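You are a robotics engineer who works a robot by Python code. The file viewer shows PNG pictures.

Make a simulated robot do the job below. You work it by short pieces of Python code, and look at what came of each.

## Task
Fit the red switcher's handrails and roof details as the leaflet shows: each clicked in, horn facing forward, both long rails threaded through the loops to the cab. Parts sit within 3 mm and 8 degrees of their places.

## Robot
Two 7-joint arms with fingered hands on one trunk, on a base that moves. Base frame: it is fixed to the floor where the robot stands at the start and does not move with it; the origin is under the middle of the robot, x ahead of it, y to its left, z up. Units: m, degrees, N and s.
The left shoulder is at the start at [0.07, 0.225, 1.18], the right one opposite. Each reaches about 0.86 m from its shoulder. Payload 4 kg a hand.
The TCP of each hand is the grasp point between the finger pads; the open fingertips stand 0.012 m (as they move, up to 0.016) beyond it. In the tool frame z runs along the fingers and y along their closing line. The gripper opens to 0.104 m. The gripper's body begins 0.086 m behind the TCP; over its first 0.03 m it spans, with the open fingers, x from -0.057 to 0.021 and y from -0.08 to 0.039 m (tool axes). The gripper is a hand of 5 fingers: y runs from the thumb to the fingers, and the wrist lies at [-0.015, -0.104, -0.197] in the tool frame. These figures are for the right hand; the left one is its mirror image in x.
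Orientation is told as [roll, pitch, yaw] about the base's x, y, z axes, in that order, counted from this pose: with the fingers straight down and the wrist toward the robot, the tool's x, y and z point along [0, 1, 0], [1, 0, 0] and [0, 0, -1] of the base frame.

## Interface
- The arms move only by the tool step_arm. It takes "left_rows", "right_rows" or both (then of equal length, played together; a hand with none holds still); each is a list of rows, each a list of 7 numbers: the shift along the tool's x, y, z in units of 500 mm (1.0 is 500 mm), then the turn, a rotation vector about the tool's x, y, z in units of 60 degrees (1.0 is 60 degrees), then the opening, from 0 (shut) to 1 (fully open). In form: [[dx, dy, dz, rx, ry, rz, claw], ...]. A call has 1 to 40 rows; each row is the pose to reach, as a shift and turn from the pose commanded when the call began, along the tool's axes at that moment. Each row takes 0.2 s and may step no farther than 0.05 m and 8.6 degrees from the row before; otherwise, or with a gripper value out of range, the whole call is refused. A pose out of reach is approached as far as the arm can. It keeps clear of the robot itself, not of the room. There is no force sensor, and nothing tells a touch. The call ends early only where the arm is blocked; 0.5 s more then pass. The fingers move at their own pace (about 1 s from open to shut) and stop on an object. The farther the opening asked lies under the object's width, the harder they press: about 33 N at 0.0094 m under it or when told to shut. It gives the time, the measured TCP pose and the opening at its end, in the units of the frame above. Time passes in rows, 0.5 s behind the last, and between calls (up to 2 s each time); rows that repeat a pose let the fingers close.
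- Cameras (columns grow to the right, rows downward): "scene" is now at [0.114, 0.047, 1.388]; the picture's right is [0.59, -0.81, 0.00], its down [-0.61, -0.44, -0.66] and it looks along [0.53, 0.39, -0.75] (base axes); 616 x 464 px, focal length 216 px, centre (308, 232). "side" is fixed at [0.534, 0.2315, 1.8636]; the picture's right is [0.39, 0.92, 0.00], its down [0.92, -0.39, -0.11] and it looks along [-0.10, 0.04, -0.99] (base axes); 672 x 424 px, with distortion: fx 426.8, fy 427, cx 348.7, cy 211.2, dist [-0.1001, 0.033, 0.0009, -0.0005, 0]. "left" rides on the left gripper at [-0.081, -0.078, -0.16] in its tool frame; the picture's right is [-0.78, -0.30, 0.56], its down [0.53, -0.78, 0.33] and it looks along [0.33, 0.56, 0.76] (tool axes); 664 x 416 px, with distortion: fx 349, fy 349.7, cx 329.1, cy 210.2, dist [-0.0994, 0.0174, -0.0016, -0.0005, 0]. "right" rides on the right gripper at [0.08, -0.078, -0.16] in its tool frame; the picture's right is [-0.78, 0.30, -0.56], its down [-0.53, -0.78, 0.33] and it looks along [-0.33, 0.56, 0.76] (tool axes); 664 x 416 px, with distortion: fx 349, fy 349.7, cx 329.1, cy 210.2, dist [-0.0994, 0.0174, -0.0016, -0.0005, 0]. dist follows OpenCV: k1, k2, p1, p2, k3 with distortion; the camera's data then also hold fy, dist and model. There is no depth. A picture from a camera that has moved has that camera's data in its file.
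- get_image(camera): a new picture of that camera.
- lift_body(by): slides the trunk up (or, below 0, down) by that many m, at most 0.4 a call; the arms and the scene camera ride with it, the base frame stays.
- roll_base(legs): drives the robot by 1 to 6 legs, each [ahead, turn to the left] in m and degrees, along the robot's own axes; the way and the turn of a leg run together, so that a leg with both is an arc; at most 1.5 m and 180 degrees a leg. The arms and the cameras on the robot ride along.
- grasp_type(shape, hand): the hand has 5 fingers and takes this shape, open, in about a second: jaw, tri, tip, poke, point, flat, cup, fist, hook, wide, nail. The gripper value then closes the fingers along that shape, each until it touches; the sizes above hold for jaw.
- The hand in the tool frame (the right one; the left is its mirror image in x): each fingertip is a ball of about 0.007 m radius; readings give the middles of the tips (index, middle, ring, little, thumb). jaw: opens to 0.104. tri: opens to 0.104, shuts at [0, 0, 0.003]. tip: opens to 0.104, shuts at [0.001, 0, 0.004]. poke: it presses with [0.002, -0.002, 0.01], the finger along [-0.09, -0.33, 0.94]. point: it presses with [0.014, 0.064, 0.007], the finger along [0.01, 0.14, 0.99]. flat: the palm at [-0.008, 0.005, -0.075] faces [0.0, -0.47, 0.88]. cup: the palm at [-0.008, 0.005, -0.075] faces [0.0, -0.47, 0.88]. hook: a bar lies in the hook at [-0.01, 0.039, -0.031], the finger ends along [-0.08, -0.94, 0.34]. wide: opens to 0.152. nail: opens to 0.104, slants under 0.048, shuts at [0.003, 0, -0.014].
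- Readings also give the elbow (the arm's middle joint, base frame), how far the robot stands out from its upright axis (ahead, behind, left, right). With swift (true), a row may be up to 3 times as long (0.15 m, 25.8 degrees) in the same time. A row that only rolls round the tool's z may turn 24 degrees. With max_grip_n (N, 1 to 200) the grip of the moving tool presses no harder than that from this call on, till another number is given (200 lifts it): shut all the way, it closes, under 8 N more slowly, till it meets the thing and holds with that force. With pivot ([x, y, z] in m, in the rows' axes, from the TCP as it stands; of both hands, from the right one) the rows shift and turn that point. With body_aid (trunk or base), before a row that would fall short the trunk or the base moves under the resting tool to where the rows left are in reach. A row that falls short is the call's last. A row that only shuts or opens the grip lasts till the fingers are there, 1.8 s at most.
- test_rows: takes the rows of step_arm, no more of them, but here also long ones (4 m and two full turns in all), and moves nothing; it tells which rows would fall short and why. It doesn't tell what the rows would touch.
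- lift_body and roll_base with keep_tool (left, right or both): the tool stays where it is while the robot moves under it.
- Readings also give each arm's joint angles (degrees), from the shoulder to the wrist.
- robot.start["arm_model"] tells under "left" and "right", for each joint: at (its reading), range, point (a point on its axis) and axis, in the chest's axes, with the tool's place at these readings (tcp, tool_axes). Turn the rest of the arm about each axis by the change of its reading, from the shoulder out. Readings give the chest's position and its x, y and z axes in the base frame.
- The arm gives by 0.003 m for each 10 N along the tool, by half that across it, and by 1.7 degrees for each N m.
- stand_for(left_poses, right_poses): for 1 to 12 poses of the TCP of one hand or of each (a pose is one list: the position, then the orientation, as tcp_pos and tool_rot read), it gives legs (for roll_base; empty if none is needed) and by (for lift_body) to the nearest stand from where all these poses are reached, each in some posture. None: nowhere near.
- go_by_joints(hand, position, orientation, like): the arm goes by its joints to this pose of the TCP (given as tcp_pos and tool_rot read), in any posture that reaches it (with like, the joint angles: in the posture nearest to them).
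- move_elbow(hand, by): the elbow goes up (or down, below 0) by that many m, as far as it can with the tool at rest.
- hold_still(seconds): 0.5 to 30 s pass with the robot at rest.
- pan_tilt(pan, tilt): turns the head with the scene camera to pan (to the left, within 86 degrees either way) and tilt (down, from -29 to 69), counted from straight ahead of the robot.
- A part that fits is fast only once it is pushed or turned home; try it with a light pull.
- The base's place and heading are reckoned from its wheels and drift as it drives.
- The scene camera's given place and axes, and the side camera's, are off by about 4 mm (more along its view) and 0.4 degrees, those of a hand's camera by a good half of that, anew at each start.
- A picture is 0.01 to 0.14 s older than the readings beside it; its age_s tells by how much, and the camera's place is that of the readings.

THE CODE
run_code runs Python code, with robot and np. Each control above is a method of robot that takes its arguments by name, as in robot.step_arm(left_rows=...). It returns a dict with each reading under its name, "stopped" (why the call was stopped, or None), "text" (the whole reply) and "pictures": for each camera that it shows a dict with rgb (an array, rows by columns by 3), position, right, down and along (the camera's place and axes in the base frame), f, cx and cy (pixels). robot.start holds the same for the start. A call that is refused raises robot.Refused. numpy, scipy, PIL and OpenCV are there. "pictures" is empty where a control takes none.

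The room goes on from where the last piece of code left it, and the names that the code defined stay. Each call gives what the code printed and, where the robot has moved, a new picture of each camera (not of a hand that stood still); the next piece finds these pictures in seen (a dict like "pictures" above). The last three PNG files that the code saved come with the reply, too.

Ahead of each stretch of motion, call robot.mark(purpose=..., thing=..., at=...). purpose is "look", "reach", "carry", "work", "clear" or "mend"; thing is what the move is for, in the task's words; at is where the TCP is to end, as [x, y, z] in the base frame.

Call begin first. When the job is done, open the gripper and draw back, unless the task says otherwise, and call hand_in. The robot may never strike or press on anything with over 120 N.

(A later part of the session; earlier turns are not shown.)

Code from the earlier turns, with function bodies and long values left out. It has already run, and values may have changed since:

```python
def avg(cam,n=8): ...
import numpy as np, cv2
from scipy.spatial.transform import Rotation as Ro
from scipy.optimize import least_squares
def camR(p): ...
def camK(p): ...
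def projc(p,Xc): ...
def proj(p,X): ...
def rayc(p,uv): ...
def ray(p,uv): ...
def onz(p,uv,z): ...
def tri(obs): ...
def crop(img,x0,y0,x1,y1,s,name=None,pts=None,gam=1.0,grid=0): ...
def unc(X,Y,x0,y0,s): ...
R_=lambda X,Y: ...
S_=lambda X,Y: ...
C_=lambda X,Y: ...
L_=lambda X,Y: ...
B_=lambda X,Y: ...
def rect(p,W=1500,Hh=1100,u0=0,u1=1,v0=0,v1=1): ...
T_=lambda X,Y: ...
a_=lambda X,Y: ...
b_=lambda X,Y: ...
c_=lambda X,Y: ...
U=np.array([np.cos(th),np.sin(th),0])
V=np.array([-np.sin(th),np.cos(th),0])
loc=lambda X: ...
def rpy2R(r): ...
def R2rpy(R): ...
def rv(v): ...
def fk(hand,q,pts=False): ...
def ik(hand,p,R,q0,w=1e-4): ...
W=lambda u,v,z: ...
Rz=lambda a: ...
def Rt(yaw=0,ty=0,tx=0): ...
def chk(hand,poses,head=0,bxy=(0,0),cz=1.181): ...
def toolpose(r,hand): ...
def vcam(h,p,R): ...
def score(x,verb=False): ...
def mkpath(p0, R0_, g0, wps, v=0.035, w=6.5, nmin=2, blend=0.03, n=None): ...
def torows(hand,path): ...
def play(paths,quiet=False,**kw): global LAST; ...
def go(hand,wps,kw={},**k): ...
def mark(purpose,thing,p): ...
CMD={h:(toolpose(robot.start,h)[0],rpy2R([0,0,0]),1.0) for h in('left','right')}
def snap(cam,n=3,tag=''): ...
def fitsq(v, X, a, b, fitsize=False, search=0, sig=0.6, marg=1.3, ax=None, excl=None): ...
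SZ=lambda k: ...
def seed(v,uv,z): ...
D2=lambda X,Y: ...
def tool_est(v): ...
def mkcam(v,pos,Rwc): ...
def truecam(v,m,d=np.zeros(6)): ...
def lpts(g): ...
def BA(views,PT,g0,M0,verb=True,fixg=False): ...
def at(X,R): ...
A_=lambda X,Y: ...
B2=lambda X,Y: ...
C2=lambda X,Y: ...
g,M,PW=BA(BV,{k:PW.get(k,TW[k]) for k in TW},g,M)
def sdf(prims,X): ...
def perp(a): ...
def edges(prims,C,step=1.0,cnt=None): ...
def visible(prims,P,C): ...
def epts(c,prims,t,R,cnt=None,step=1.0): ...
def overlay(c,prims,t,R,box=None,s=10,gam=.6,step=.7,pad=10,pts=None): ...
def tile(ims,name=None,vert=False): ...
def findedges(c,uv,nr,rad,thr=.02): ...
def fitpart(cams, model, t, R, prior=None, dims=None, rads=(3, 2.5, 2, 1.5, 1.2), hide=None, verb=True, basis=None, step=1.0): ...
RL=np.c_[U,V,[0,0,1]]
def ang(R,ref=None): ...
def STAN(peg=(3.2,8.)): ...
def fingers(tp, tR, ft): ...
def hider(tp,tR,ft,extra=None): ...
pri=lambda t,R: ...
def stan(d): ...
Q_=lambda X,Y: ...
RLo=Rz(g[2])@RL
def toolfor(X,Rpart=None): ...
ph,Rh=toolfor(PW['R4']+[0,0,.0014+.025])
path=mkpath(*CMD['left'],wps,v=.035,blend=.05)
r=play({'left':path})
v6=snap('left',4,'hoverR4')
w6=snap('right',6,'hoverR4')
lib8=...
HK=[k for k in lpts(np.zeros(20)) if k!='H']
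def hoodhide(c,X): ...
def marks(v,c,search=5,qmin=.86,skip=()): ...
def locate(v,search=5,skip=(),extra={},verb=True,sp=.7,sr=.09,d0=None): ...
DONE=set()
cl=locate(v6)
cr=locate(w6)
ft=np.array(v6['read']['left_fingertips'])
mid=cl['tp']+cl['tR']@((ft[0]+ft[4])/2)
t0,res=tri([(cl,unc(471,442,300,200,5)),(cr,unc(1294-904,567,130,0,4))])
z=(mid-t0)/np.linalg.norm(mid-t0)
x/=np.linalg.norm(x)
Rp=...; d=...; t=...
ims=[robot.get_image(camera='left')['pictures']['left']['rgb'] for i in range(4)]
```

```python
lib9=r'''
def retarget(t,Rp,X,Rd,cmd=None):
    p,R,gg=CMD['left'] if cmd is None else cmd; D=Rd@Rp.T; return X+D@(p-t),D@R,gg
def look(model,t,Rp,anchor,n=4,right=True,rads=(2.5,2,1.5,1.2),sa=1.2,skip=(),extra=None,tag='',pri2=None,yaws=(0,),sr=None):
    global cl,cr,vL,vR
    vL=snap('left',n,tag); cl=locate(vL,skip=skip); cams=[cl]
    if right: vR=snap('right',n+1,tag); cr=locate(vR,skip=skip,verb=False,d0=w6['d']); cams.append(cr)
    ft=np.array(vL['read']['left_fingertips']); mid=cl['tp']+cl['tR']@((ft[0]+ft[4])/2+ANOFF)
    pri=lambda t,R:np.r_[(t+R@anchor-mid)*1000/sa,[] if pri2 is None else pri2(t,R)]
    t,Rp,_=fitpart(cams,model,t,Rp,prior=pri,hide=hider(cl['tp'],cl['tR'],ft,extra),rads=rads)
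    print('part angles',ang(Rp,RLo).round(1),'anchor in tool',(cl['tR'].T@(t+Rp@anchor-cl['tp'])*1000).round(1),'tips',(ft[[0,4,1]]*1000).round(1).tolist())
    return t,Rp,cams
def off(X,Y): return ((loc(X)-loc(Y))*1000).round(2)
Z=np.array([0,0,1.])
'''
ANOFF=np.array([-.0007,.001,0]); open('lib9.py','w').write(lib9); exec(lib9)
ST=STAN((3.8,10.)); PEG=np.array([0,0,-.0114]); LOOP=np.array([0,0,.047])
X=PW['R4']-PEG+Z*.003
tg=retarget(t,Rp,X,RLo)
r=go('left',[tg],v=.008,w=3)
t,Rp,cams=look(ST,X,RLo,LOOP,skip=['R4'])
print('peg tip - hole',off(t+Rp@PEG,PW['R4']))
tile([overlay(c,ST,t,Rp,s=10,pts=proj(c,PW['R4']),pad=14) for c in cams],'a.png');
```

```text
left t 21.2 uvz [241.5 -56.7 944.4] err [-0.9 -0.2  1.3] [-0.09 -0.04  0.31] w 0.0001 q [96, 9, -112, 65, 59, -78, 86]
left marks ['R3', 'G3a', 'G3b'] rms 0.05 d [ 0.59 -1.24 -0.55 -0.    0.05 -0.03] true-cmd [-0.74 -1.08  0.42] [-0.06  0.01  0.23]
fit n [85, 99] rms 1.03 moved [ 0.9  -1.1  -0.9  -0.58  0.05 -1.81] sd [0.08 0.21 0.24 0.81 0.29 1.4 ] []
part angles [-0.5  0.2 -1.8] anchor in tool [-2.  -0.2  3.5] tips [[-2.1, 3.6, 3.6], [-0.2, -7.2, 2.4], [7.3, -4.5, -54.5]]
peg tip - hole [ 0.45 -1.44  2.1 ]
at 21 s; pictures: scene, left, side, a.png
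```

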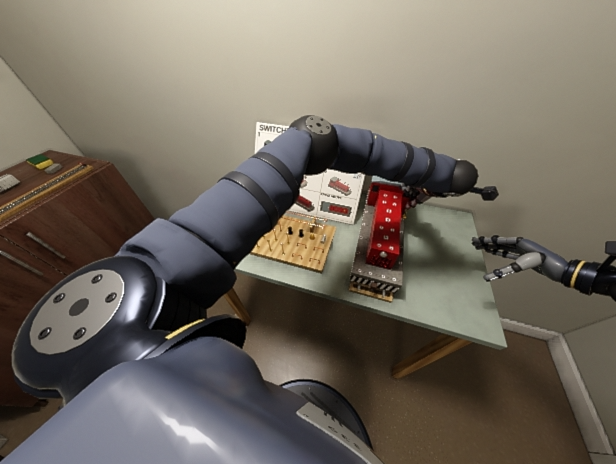

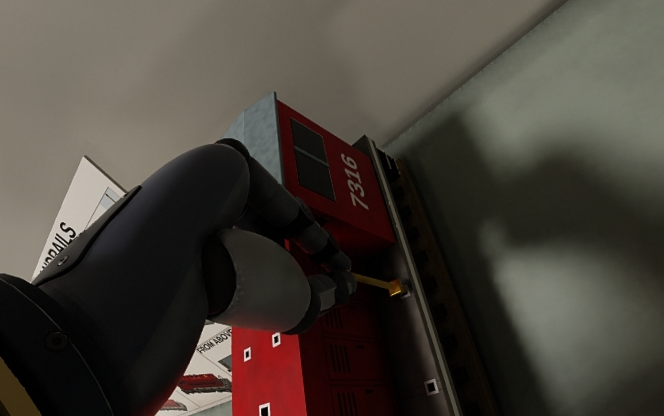

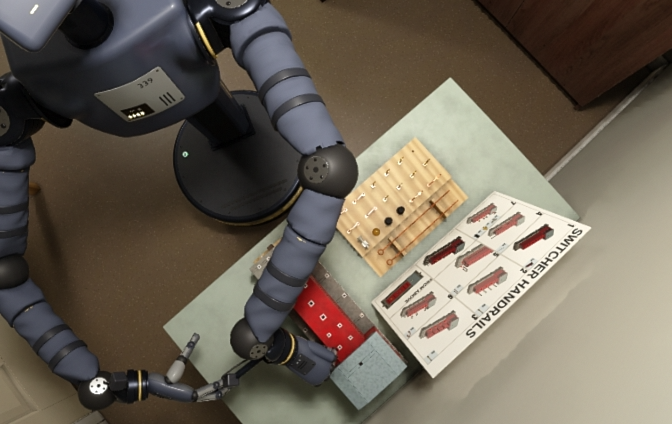

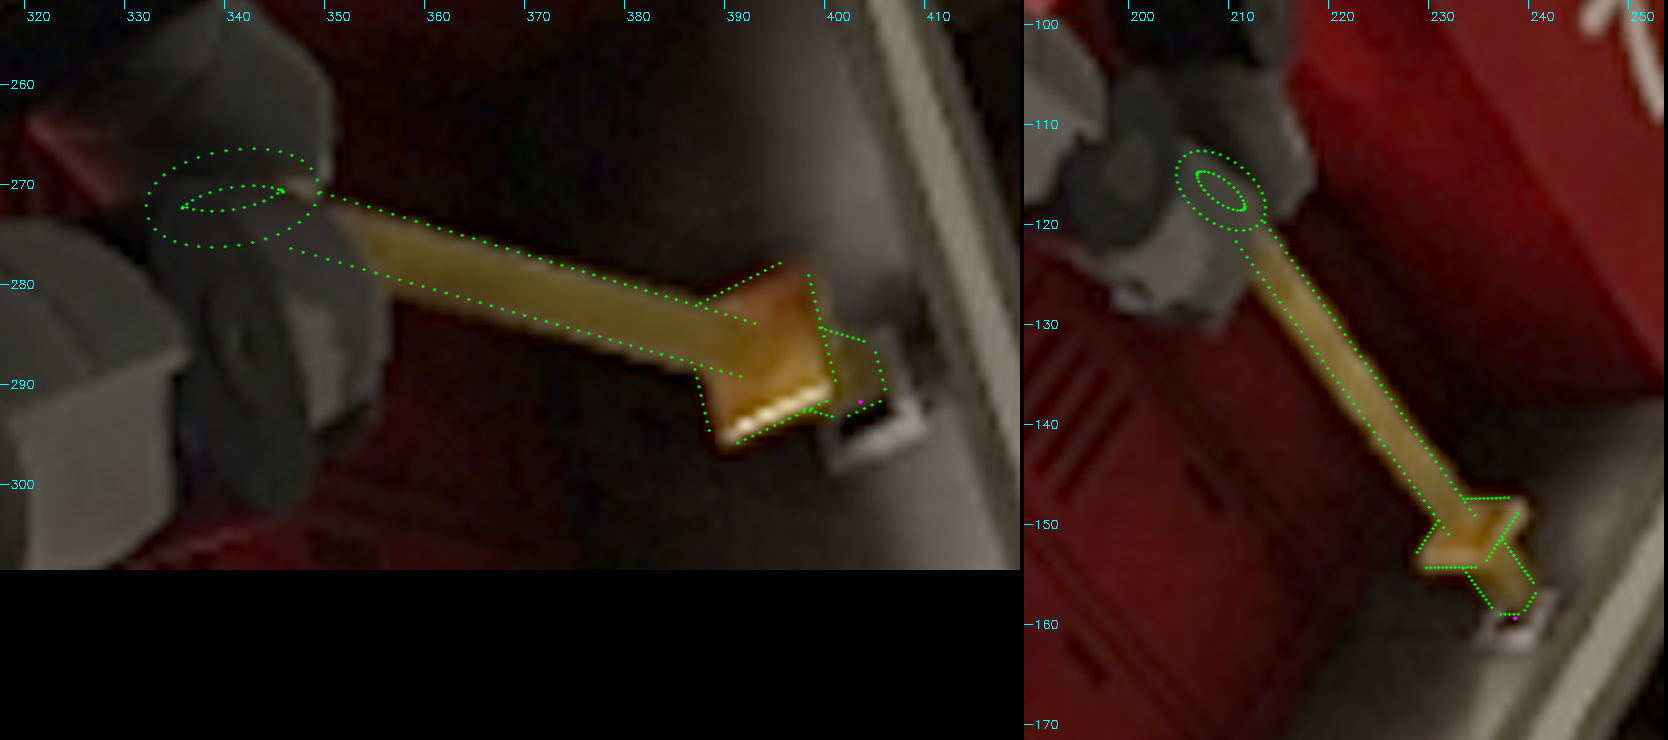

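```python
s=open('lib6.py').read()
s=s.replace("cv2.GaussianBlur(np.log(c['f32']+12).astype(np.float32),(0,0),.5)","cv2.GaussianBlur(c['f32'].astype(np.float32),(0,0),.5)")
s=s.replace("    d=prof[:,4:]-prof[:,:-4];","    prof=prof/(prof.mean((1,2),keepdims=True)+15)\n    d=prof[:,4:]-prof[:,:-4];")
open('lib6.py','w').write(s); exec(s)
lib10=r'''
def silmask(c,prims,t,R,dil=1.6):
    H_,W_=c['f32'].shape[:2]; m=np.zeros((H_,W_),np.uint8)
    for p in prims:
        if p[0]=='box': Q=np.array(p[1])+np.array([[a,b,d] for a in(-1,1) for b in(-1,1) for d in(-1,1)])*np.array(p[2])
        else:
            if p[0]=='tor': A=B=np.array(p[1],float); a=np.array(p[2],float); r=p[3]+p[4]
            elif p[0]=='sph': A=np.array(p[1],float)-[0,0,p[2]]; B=A+[0,0,2*p[2]]; a=Z; r=p[2]
            else: A=np.array(p[1],float); B=np.array(p[2],float); a=(B-A)/np.linalg.norm(B-A); r=p[3]
            b,d=perp(a); th=np.arange(12)*np.pi/6; ring=r*(np.outer(np.cos(th),b)+np.outer(np.sin(th),d)); Q=np.r_[A+ring,B+ring]
        uv=proj(c,t+Q@R.T/1000)
        if np.abs(uv).max()<3000: cv2.fillConvexPoly(m,cv2.convexHull((uv*16).astype(np.int32)),1,8,4)
    return cv2.distanceTransform(1-m,cv2.DIST_L2,3)<dil
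def partial(v,c,prims,t,R,keys,qmin=.8):
    ex=silmask(c,prims,t,R,1.2); o={}
    for k in keys:
        if hoodhide(c,PW[k]): continue
        a=SZ(k)[0]/2; gq=np.array([PW[k]+(U*x+V*y)/1000 for x in np.linspace(-a,a,7) for y in np.linspace(-a,a,7)]); uv=np.round(proj(c,gq)).astype(int)
        if uv.min()<0 or uv[:,0].max()>663 or uv[:,1].max()>415: continue
        fr=1-ex[uv[:,1],uv[:,0]].mean()
        if fr<.25: continue
        cc,q,_=fitsq(c,PW[k],*SZ(k),marg=1.3,excl=ex)
        if cc is not None and q>qmin and np.linalg.norm(cc-proj(c,PW[k])[0])<1.5: o[k]=(cc,.15 if fr>.7 else .25); print('  partial',k,round(fr,2),round(q,2),(cc-proj(c,PW[k])[0]).round(2))
    return o
def sqpts(c,keys):
    Q=[PW[k]+(U*x+V*y)*s/2000 for k in keys for s in SZ(k) for x in(-1,1) for y in(-1,1)]; return proj(c,Q)
'''
open('lib10.py','w').write(lib10); exec(lib10)
ex=partial(vL,cl,ST,t,Rp,['R4']); cl=locate(vL,skip=['R4'],extra=ex,d0=vL['d'])
ft=np.array(vL['read']['left_fingertips']); mid=cl['tp']+cl['tR']@((ft[0]+ft[4])/2+ANOFF)
cr.pop('lg',None)
t,Rp,d=fitpart([cl,cr],STAN,t,Rp,prior=lambda t,R:(t+R@LOOP-mid)*1000/1.5,dims=np.array([3.6,10.]),hide=hider(cl['tp'],cl['tR'],ft),rads=(2,1.5,1.2))
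print(ang(Rp,RLo).round(1),'peg tip - hole',off(t+Rp@PEG,PW['R4']),(cl['tR'].T@(t+Rp@LOOP-cl['tp'])*1000).round(1))
tile([overlay(c,STAN(d),t,Rp,s=18,pts=sqpts(c,['R4']),box=np.r_[proj(c,t)[0]-18,proj(c,t)[0]+20]) for c in (cl,cr)],'a.png');
```

```text
partial R4 0.45 0.93 [ 0.05 -0.22]
left marks ['R3', 'G3a', 'G3b', 'R4'] rms 0.05 d [ 0.58 -1.18 -0.61  0.    0.07 -0.03] true-cmd [-0.72 -1.03  0.36] [-0.05  0.02  0.23]
fit n [87, 107] rms 0.83 moved [ 0.2  -0.01 -0.5   0.98 -1.49  1.09] sd [0.08 0.21 0.22 0.89 0.33 1.54] [ 3.74 10.13]
[-0.1 -1.5 -0.7] peg tip - hole [ 0.98 -1.42  1.61] [-2.4 -1.6  3.7]
at 21 s; pictures: a.png
```

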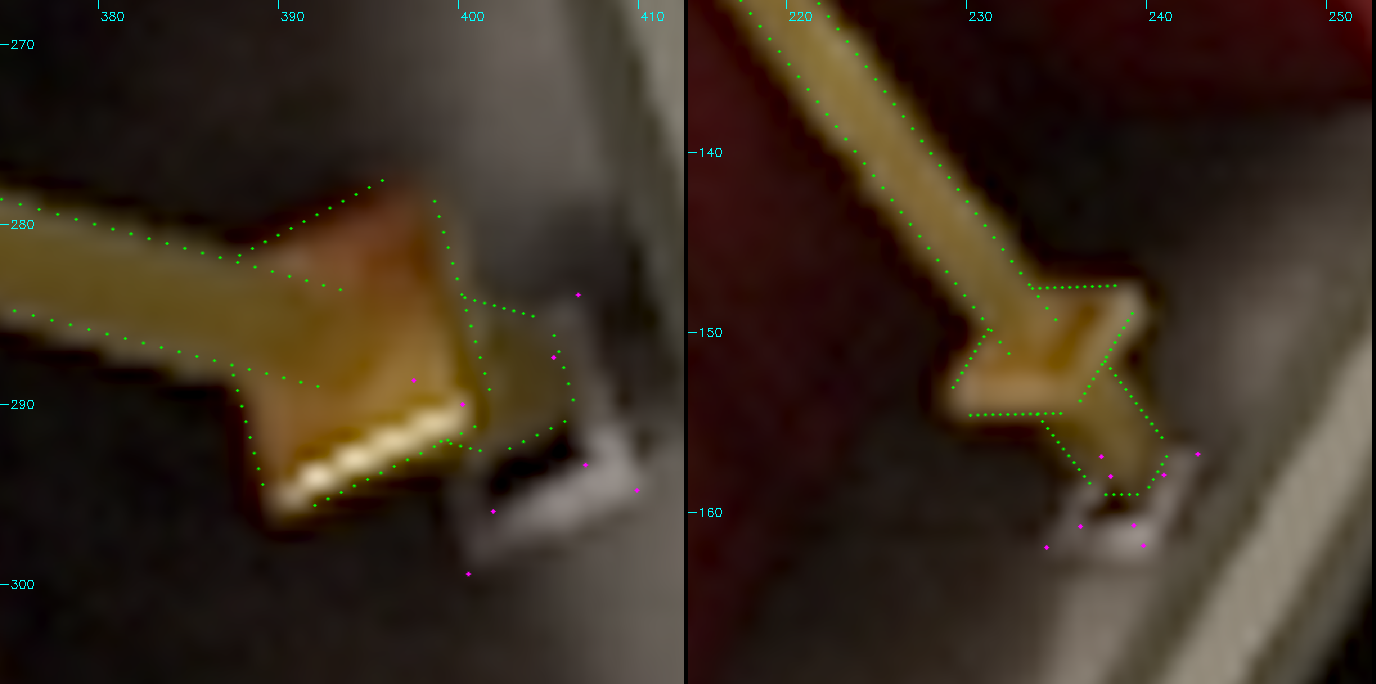

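```python
p,R,_=CMD['left']; p1=p-U*.0008+V*.0013
mark('work','press the stanchion into its hole',p1-Z*.0116)
r=play({'left':[(p1,R,0.),(p1,R,0.),(p1-Z*.0015,R,0.),(p1-Z*.0035,R,0.)]})
t,Rp,cams=look(ST,t-U*.0008+V*.0013-Z*.0035,Rp,LOOP,skip=['R4'],extra=lambda ic,c,Xw,uv,P,I:Xw[:,2]<PW['R4'][2]+.0003)
print('peg tip - hole',off(t+Rp@PEG,PW['R4']))
tile([overlay(c,ST,t,Rp,s=16,pts=sqpts(c,['R4']),box=np.r_[proj(c,t)[0]-18,proj(c,t)[0]+20]) for c in cams],'a.png');
```

```text
left t 22.5 uvz [241.4 -55.8 939.7] err [-0.2 -0.6  0.1] [-0.09 -0.04  0.31] w 0.0001 q [96, 9, -112, 65, 58, -77, 86]
left marks ['R3', 'G3a'] rms 0.04 d [ 0.19 -0.67 -0.04 -0.01  0.05 -0.04] true-cmd [-0.68 -0.73 -0.28] [-0.05  0.05  0.24]
fit n [72, 96] rms 0.81 moved [-0.07  0.07 -0.36  0.73 -0.85 -2.13] sd [0.1  0.23 0.26 1.11 0.35 1.52] []
part angles [ 0.3 -2.5 -2.9] anchor in tool [-2.8 -2.5  3.3] tips [[-2.1, 3.6, 3.6], [-0.4, -7.7, 3.0], [8.1, -3.8, -54.4]]
peg tip - hole [ 0.35  0.04 -2.24]
at 22 s; pictures: scene, left, side, a.png
```

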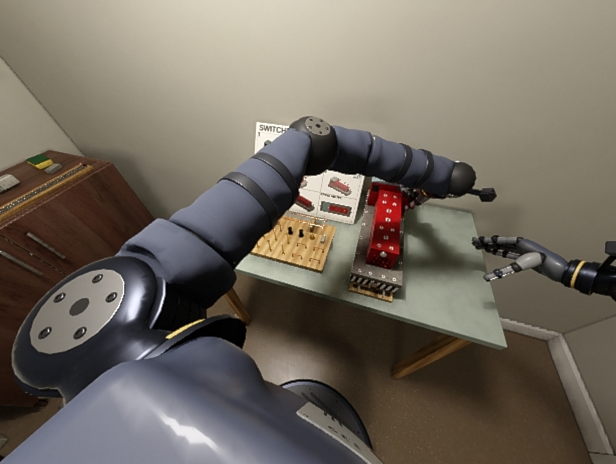

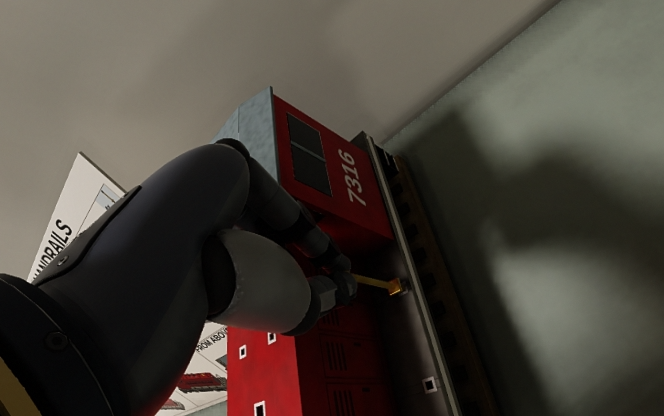

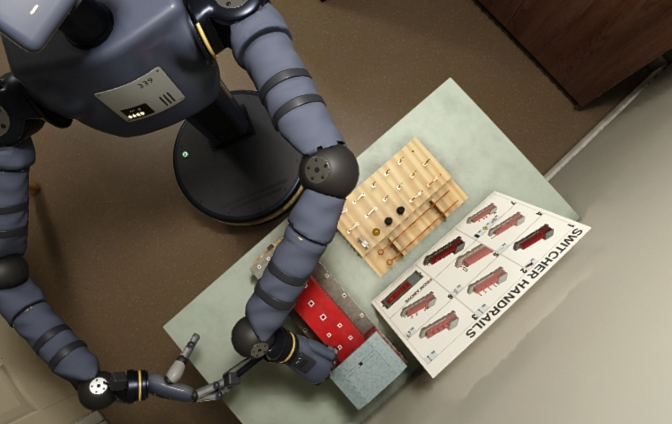

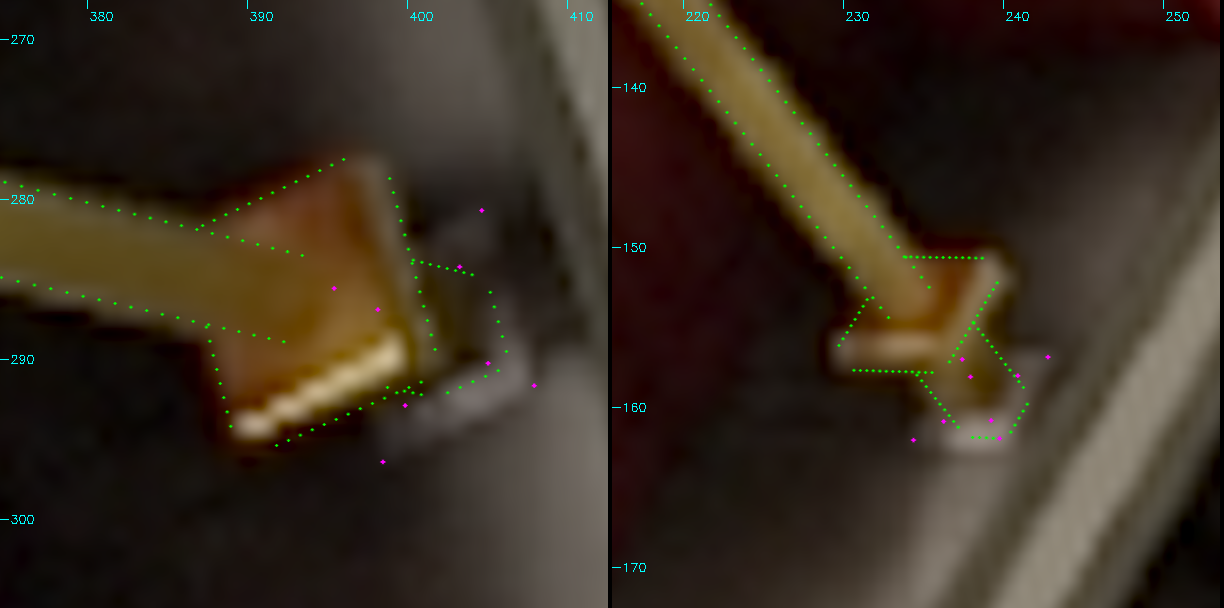

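```python
p,R,_=CMD['left']; p1=p+U*.0015
r=play({'left':[(p+U*.0008-Z*.002,R,0.),(p1-Z*.0045,R,0.),(p1-Z*.007,R,0.),(p1-Z*.0085,R,0.),(p1-Z*.0093,R,0.)]})
ST0=ST[:3]
t,Rp,cams=look(ST0,PW['R4']+Z*.002,RLo,LOOP,skip=['R4'])
print('plate top - hole',off(t,PW['R4']))
tile([overlay(c,ST0,t,Rp,s=10,pts=sqpts(c,['R4'])) for c in cams],'a.png');
```

```text
left t 23.9 uvz [242.1 -55.5 932.5] err [-0.9 -0.3  2.2] [-0.07 -0.34  0.31] w 0.0001 q [95, 8, -113, 64, 58, -77, 86]
left marks ['R3', 'G3a', 'G3b'] rms 0.05 d [ 0.96 -1.13 -0.28 -0.01  0.06 -0.03] true-cmd [-0.92 -1.38  1.46] [-0.03 -0.24  0.28]
fit n [68, 75] rms 0.91 moved [ 0.52  0.88 -0.37  0.33  0.29 -8.52] sd [0.11 0.28 0.31 1.16 0.36 1.57] []
part angles [ 0.4  0.2 -8.5] anchor in tool [-1.8 -0.6  3.6] tips [[-2.1, 3.6, 3.6], [-0.4, -7.4, 3.3], [7.2, -3.0, -57.5]]
plate top - hole [0.77 0.67 1.63]
at 24 s; pictures: scene, left, side, a.png
```

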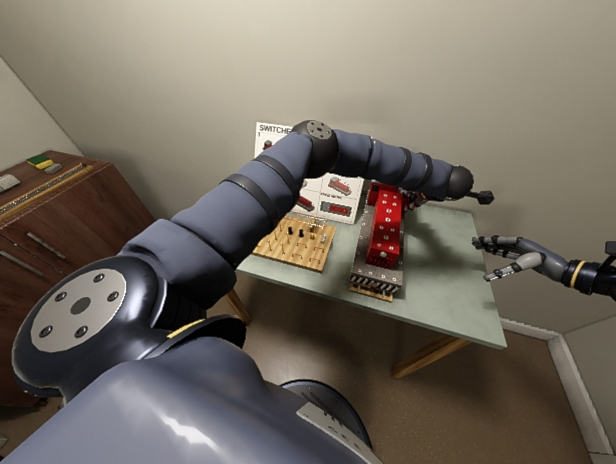

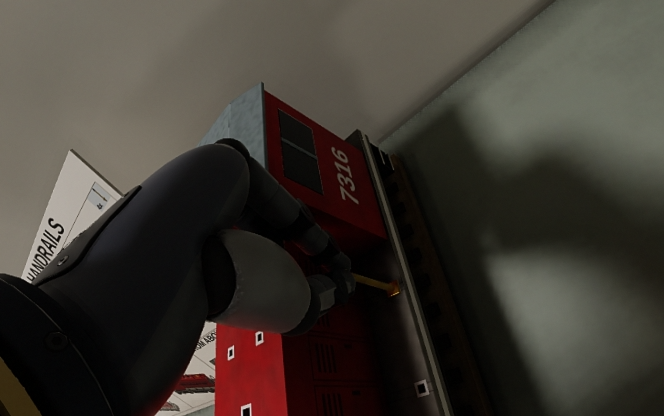

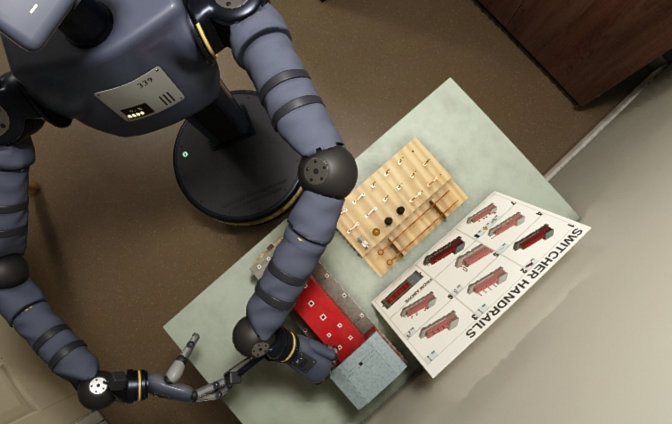

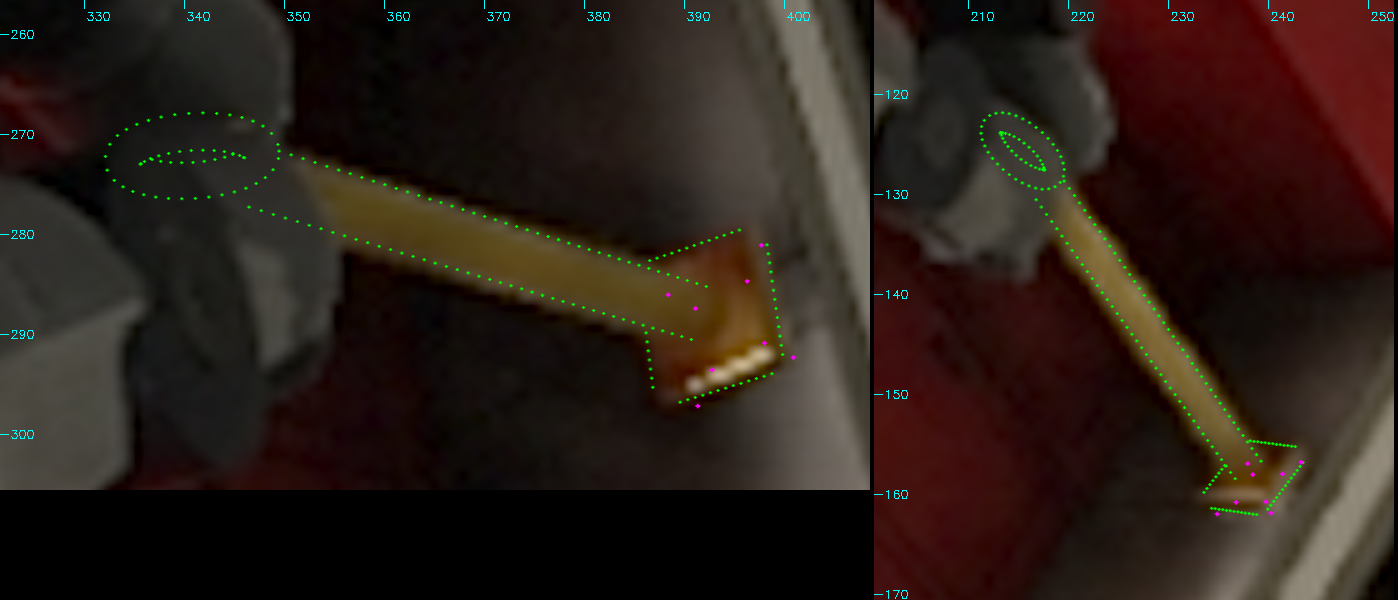

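```python
prev=(vL,vR)
p,R,_=CMD['left']; R1=rv([0,0,3])@R; p1=p+V*.0003
r=play({'left':[(p1-Z*.001,R1,0.),(p1-Z*.002,R1,0.),(p1-Z*.002,R1,0.)]})
t,Rp,cams=look(ST0,t,Rp,LOOP,skip=['R4'],n=6)
print('plate top - hole',off(t,PW['R4']))
b=(222,140,252,170)
tile([crop(prev[1]['f32'],*b,14,gam=.5),crop(vR['f32'],*b,14,gam=.5),overlay(cl,ST0,t,Rp,s=14,gam=.5,pts=sqpts(cl,['R4']),box=np.r_[proj(cl,t)[0]-15,proj(cl,t)[0]+15])],'a.png');
```

```text
left t 24.6 uvz [241.9 -55.4 932. ] err [-1.1 -0.5  3.7] [-0.17 -0.16 -0.2 ] w 0.0001 q [94, 8, -112, 63, 58, -78, 88]
left marks ['R3', 'G3a'] rms 0.03 d [ 1.13 -1.26 -0.15 -0.01  0.01 -0.  ] true-cmd [-0.64 -1.44  2.63] [-0.18 -0.2  -0.26]
fit n [69, 75] rms 0.86 moved [-0.5  -0.82  0.65 -1.38  0.49 11.68] sd [0.1  0.25 0.28 0.99 0.46 1.65] []
part angles [-0.8  1.   3.2] anchor in tool [-1.2 -0.7  2.2] tips [[-1.7, 3.3, 4.2], [-0.4, -7.4, 3.3], [8.3, -1.6, -58.4]]
plate top - hole [0.04 0.05 2.28]
at 25 s; pictures: scene, side, a.png
```

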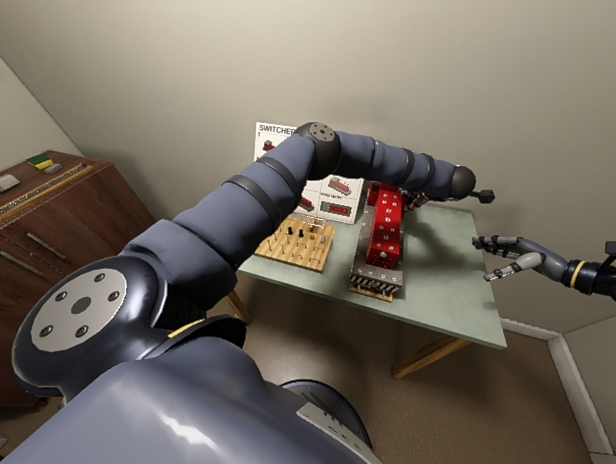

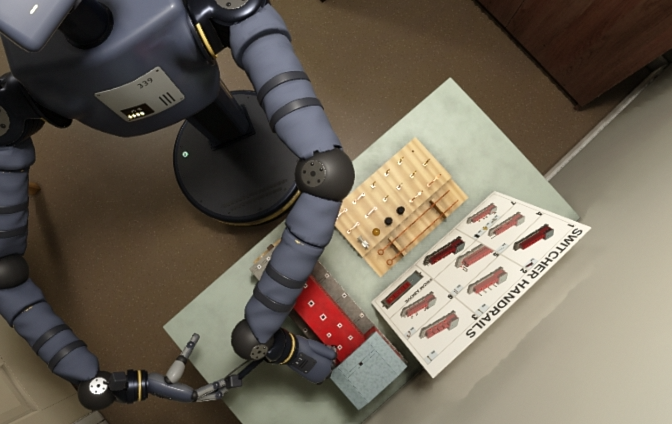

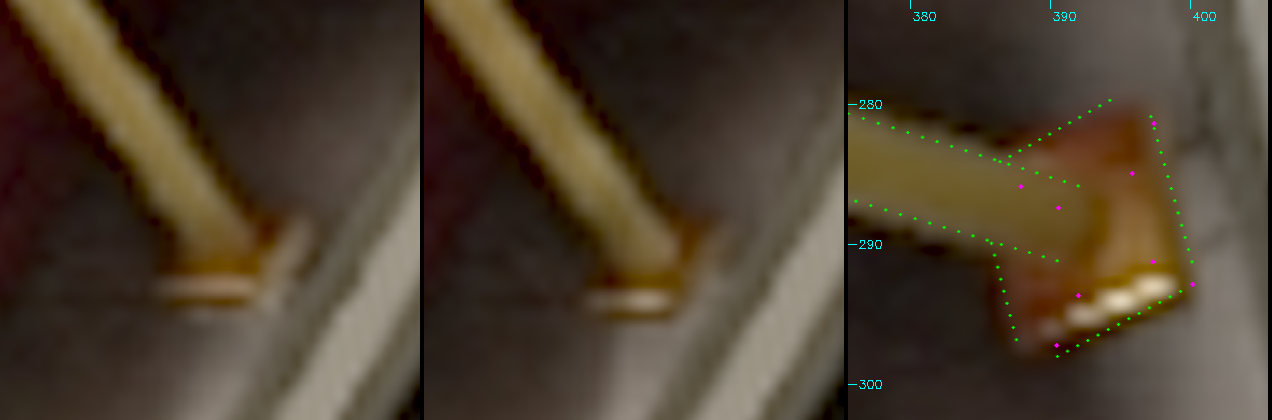

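```python
prev=(vL,vR)
p,R,_=CMD['left']
mark('work','light pull on the stanchion',p+Z*.005)
r=play({'left':[(p+Z*.003,R,0.),(p+Z*.005,R,0.)]})
t,Rp,cams=look(ST0,t,Rp,LOOP,skip=['R4'],n=6)
print('plate top - hole',off(t,PW['R4']))
def shift(a,b,box):
    x0,y0,x1,y1=[int(x) for x in box]; A=a['f32'][y0:y1,x0:x1].mean(2); B=b['f32'][y0:y1,x0:x1].mean(2); w=np.eye(2,3,dtype=np.float32)
    e,w=cv2.findTransformECC(A,B,w,cv2.MOTION_TRANSLATION,(3,100,1e-5),None,1); return round(e,3),w[:,2].round(2)
print(shift(prev[1],vR,(230,151,246,166)))
tile([crop(prev[1]['f32'],*b,14,gam=.5),crop(vR['f32'],*b,14,gam=.5),overlay(cl,ST0,t,Rp,s=14,gam=.5,pts=sqpts(cl,['R4']),box=np.r_[proj(cl,t)[0]-15,proj(cl,t)[0]+15])],'a.png');
```

```text
left t 25.5 uvz [241.6 -56.7 933.5] err [-1.5 -1.9  0.2] [ 0.01 -0.03  0.02] w 0.0001 q [95, 7, -112, 62, 58, -79, 87]
left marks ['R3', 'G3a'] rms 0.02 d [ 0.22 -0.31 -0.47 -0.01  0.02 -0.03] true-cmd [-0.85 -1.53 -0.79] [-0.05  0.    0.09]
fit n [74, 74] rms 0.84 moved [-0.29 -0.96  1.02 -0.56  0.31 -2.25] sd [0.1  0.25 0.29 1.01 0.33 1.71] []
part angles [-1.2  1.5  0.9] anchor in tool [-1.8 -0.8  2.7] tips [[-1.5, 4.1, 4.0], [0.5, -7.4, 3.0], [8.0, -3.2, -57.2]]
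plate top - hole [-0.54 -0.76  3.29]
(0.974, array([-0.3 ,  0.11], dtype=float32))
at 25 s; pictures: scene, side, a.png
```

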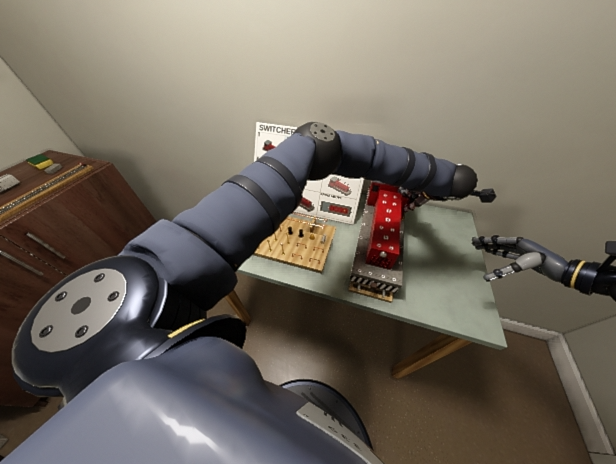

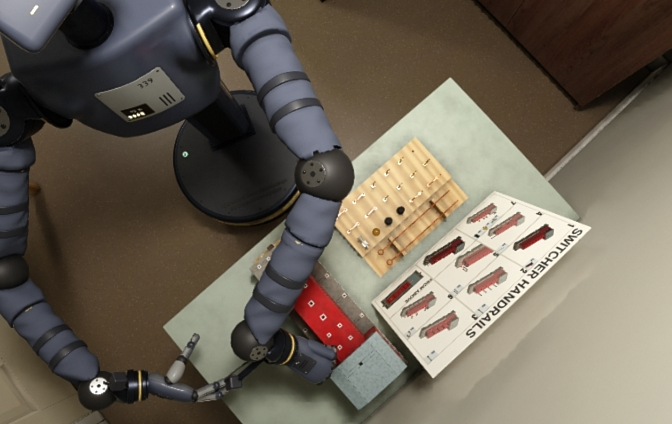

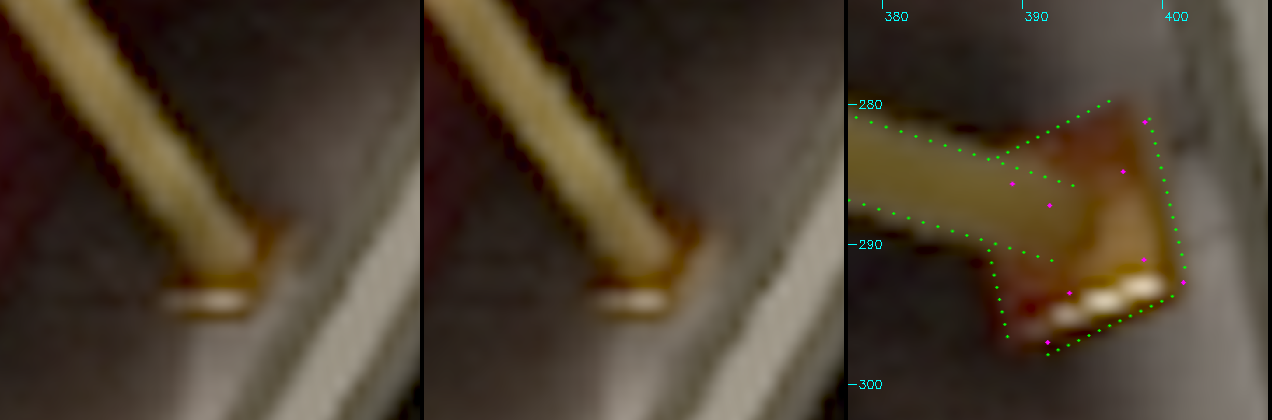

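```python
p,R,_=CMD['left']
r=play({'left':[(p+Z*.0015-U*.0005-V*.0005,R,0.)]})
t,Rp,cams=look(ST0,t,Rp,LOOP,skip=['R4'],n=5,pri2=lambda t,R:(t-PW['R4'])[:2]*1000/.2)
print('plate top - hole',off(t,PW['R4']),shift(prev[1],vR,(230,151,246,166)))
tile([crop(prev[1]['f32'],*b,14,gam=.5),crop(vR['f32'],*b,14,gam=.5),overlay(cl,ST0,t,Rp,s=14,gam=.5,pts=sqpts(cl,['R4']),box=np.r_[proj(cl,t)[0]-15,proj(cl,t)[0]+15])],'a.png');
```

```text
left t 26.2 uvz [242.  -56.4 933.7] err [-0.5 -1.  -1.1] [-0.06 -0.25  0.11] w 0.0001 q [95, 8, -112, 63, 58, -79, 88]
left marks ['R3', 'G3a'] rms 0.01 d [ 0.05 -0.41 -0.21 -0.01  0.01 -0.01] true-cmd [-0.13 -0.78 -2.05] [-0.08 -0.23  0.11]
fit n [72, 72] rms 0.85 moved [ 0.4   0.88 -1.35  2.38 -1.69 -4.64] sd [0.07 0.15 0.19 1.05 0.32 1.49] []
part angles [ 0.5 -0.8 -3.7] anchor in tool [-2.7 -2.6  3.9] tips [[-2.2, 2.0, 3.4], [-1.6, -7.7, 4.3], [9.6, -2.9, -57.1]]
plate top - hole [ 0.12 -0.05  1.94] (0.946, array([-0.53,  0.16], dtype=float32))
at 26 s; pictures: scene, side, a.png
```

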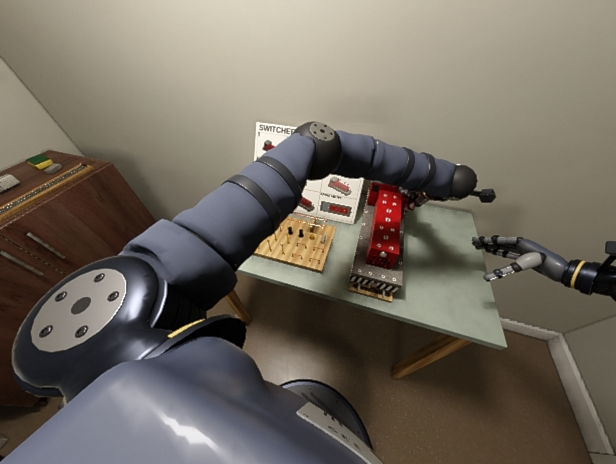

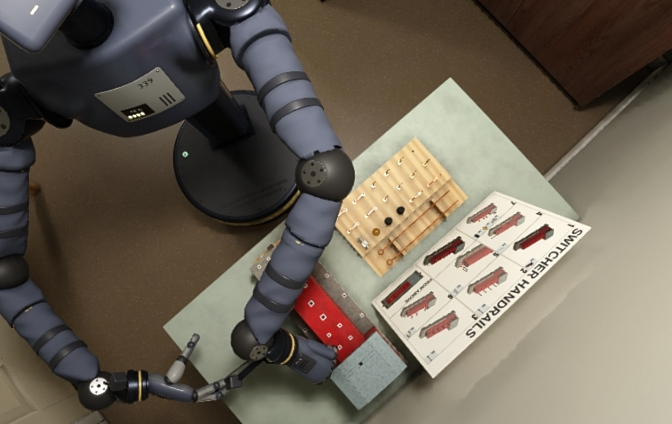

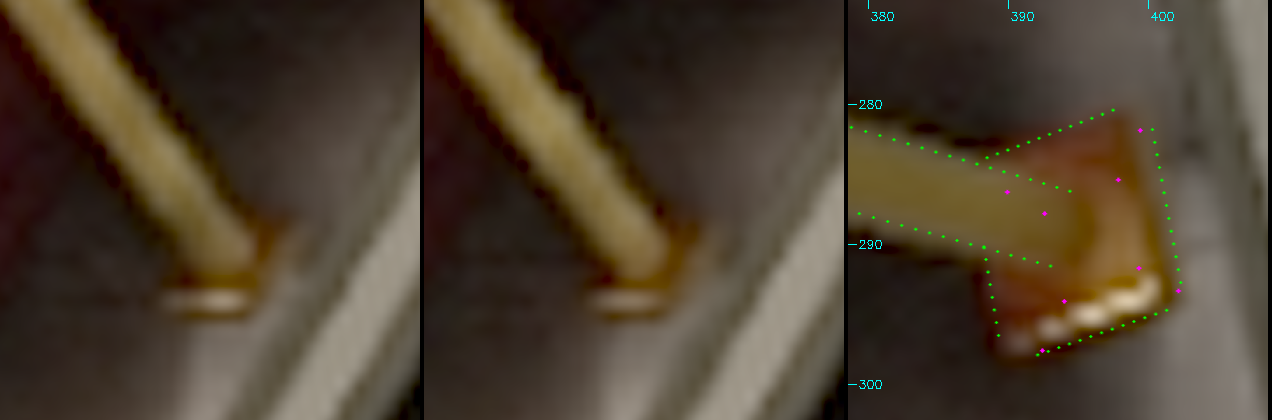

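```python
Rplace=CMD['left'][1]; print(R2rpy(Rplace).round(1), ang(Rplace,Rt()).round(1))
Rs=rv([0,0,4])@rv(-7.5*V)@Rt(-0.07,14.5); print(R2rpy(Rs).round(1))
ANCH=np.array([-.0012,-.0018,.0033])
p,R,_=CMD['left']; pn=p-Z*.002
Xg=PW['sA3']+LOOP; pg=Xg-Rs@ANCH
rel=[(pn,R,0.),(pn,R,.09),(pn,R,.09)]
path=mkpath(pn,R,.09,[(pn+Z*.022-U*.001,R,.09),(pn+Z*.06-U*.03,R,.14),(W(60,200,995),Rs,.14),(pg+Z*.045,Rs,.14),(pg,Rs,.14)],v=.04,blend=[.012,.04,.05,.03])
print(len(path),robot.test_rows(left_rows=torows('left',rel+path))['text'][:300])
print(np.array([loc(a)*1000 for a,b,_ in path]).round(0).astype(int).tolist())
```

```text
[10.8 -7.  26.6] [-6.2 11.2 -8.4]
[14.5 -7.5 22.7]
20 every row is in reach
left fingertips at the last pose, as now bent (base frame): [[0.367, 0.445, 0.869], [0.357, 0.436, 0.93], [0.349, 0.447, 0.94], [0.343, 0.455, 0.947], [0.358, 0.442, 0.869]]
[[242, -55, 938], [241, -55, 949], [232, -55, 968], [212, -47, 988], [190, -18, 993], [171, 14, 993], [151, 47, 994], [132, 80, 994], [112, 112, 994], [93, 145, 995], [74, 178, 994], [60, 213, 987], [53, 248, 974], [47, 283, 959], [42, 317, 944], [37, 351, 929], [33, 374, 910], [33, 377, 889], [33, 377, 878], [33, 377, 873]]
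at 26 s; pictures: scene, side
```

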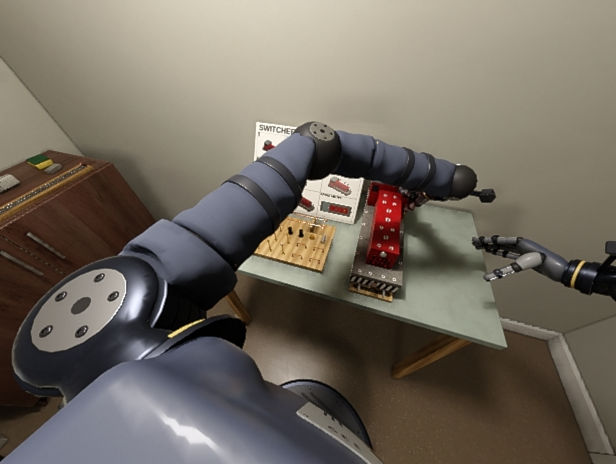

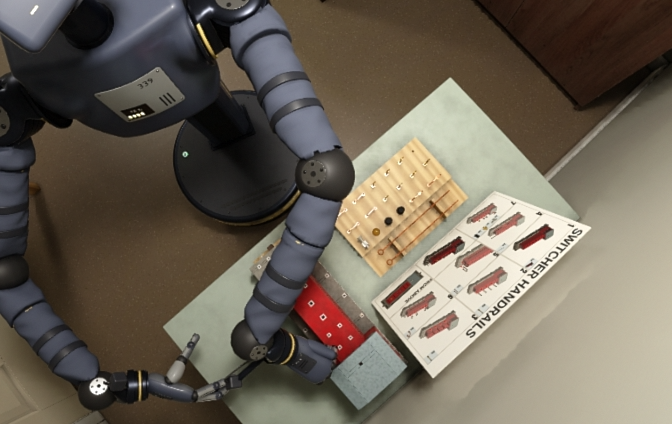

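```python
mark('clear','fitted stanchion',pn); play({'left':rel},quiet=True); DONE.add('R4')
mark('reach','second handrail stanchion',pg); r=play({'left':path}); print(r['left_fingertips'])
v7=snap('left',4,'preA3'); w7=snap('right',6,'afterR4'); cr=locate(w7,d0=w6['d'])
t,Rp,_=fitpart([cr],ST0,PW['R4']+Z*.0018,RLo,prior=lambda t,R:np.r_[(t-PW['R4'])[:2]*1000/.2,ang(R,RLo)/3],rads=(2,1.5,1.2)); print(off(t,PW['R4']),ang(Rp,RLo).round(1))
c=truecam(v7,M['left'])
tile([overlay(c,ST0,PW['sA3'],RLo,box=(310,235,410,315),s=10,pts=proj(c,c['tp']+c['tR']@ANCH)),overlay(cr,ST0,t,Rp,s=12,pad=8)],'a.png');
```

```text
left t 32.5 uvz [ 32.1 377.3 873.4] err [-0.6  0.4  0.7] [ 0.08  0.11 -0.07] w 0.0115 q [99, 98, -131, 138, 15, -72, 80]
[[-0.002, 0.0131, 0.0039], [0.0088, -0.0029, -0.0476], [0.0253, -0.0079, -0.0562], [0.0365, -0.0079, -0.0621], [-0.0001, -0.015, 0.0035]]
right marks ['R1', 'G1a', 'G1b', 'R2', 'G2a', 'G2b', 'R3', 'G3b', 'G4a', 'G4b', 'E1', 'E2', 'E3', 'E4', 'B', 'S1', 'S2'] rms 0.05 d [-0.13  0.05 -0.    0.06 -0.04 -0.03] true-cmd [-0.09 -0.25  0.52] [-0.07 -0.18  0.01]
fit n [129] rms 0.76 moved [ 0.07 -0.05  0.85  1.41 -0.14  0.04] sd [0.11 0.19 0.19 0.45 0.2  1.53] []
[ 0.05 -0.07  2.65] [ 1.3 -0.6  0. ]
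at 33 s; pictures: scene, left, side, a.png
```

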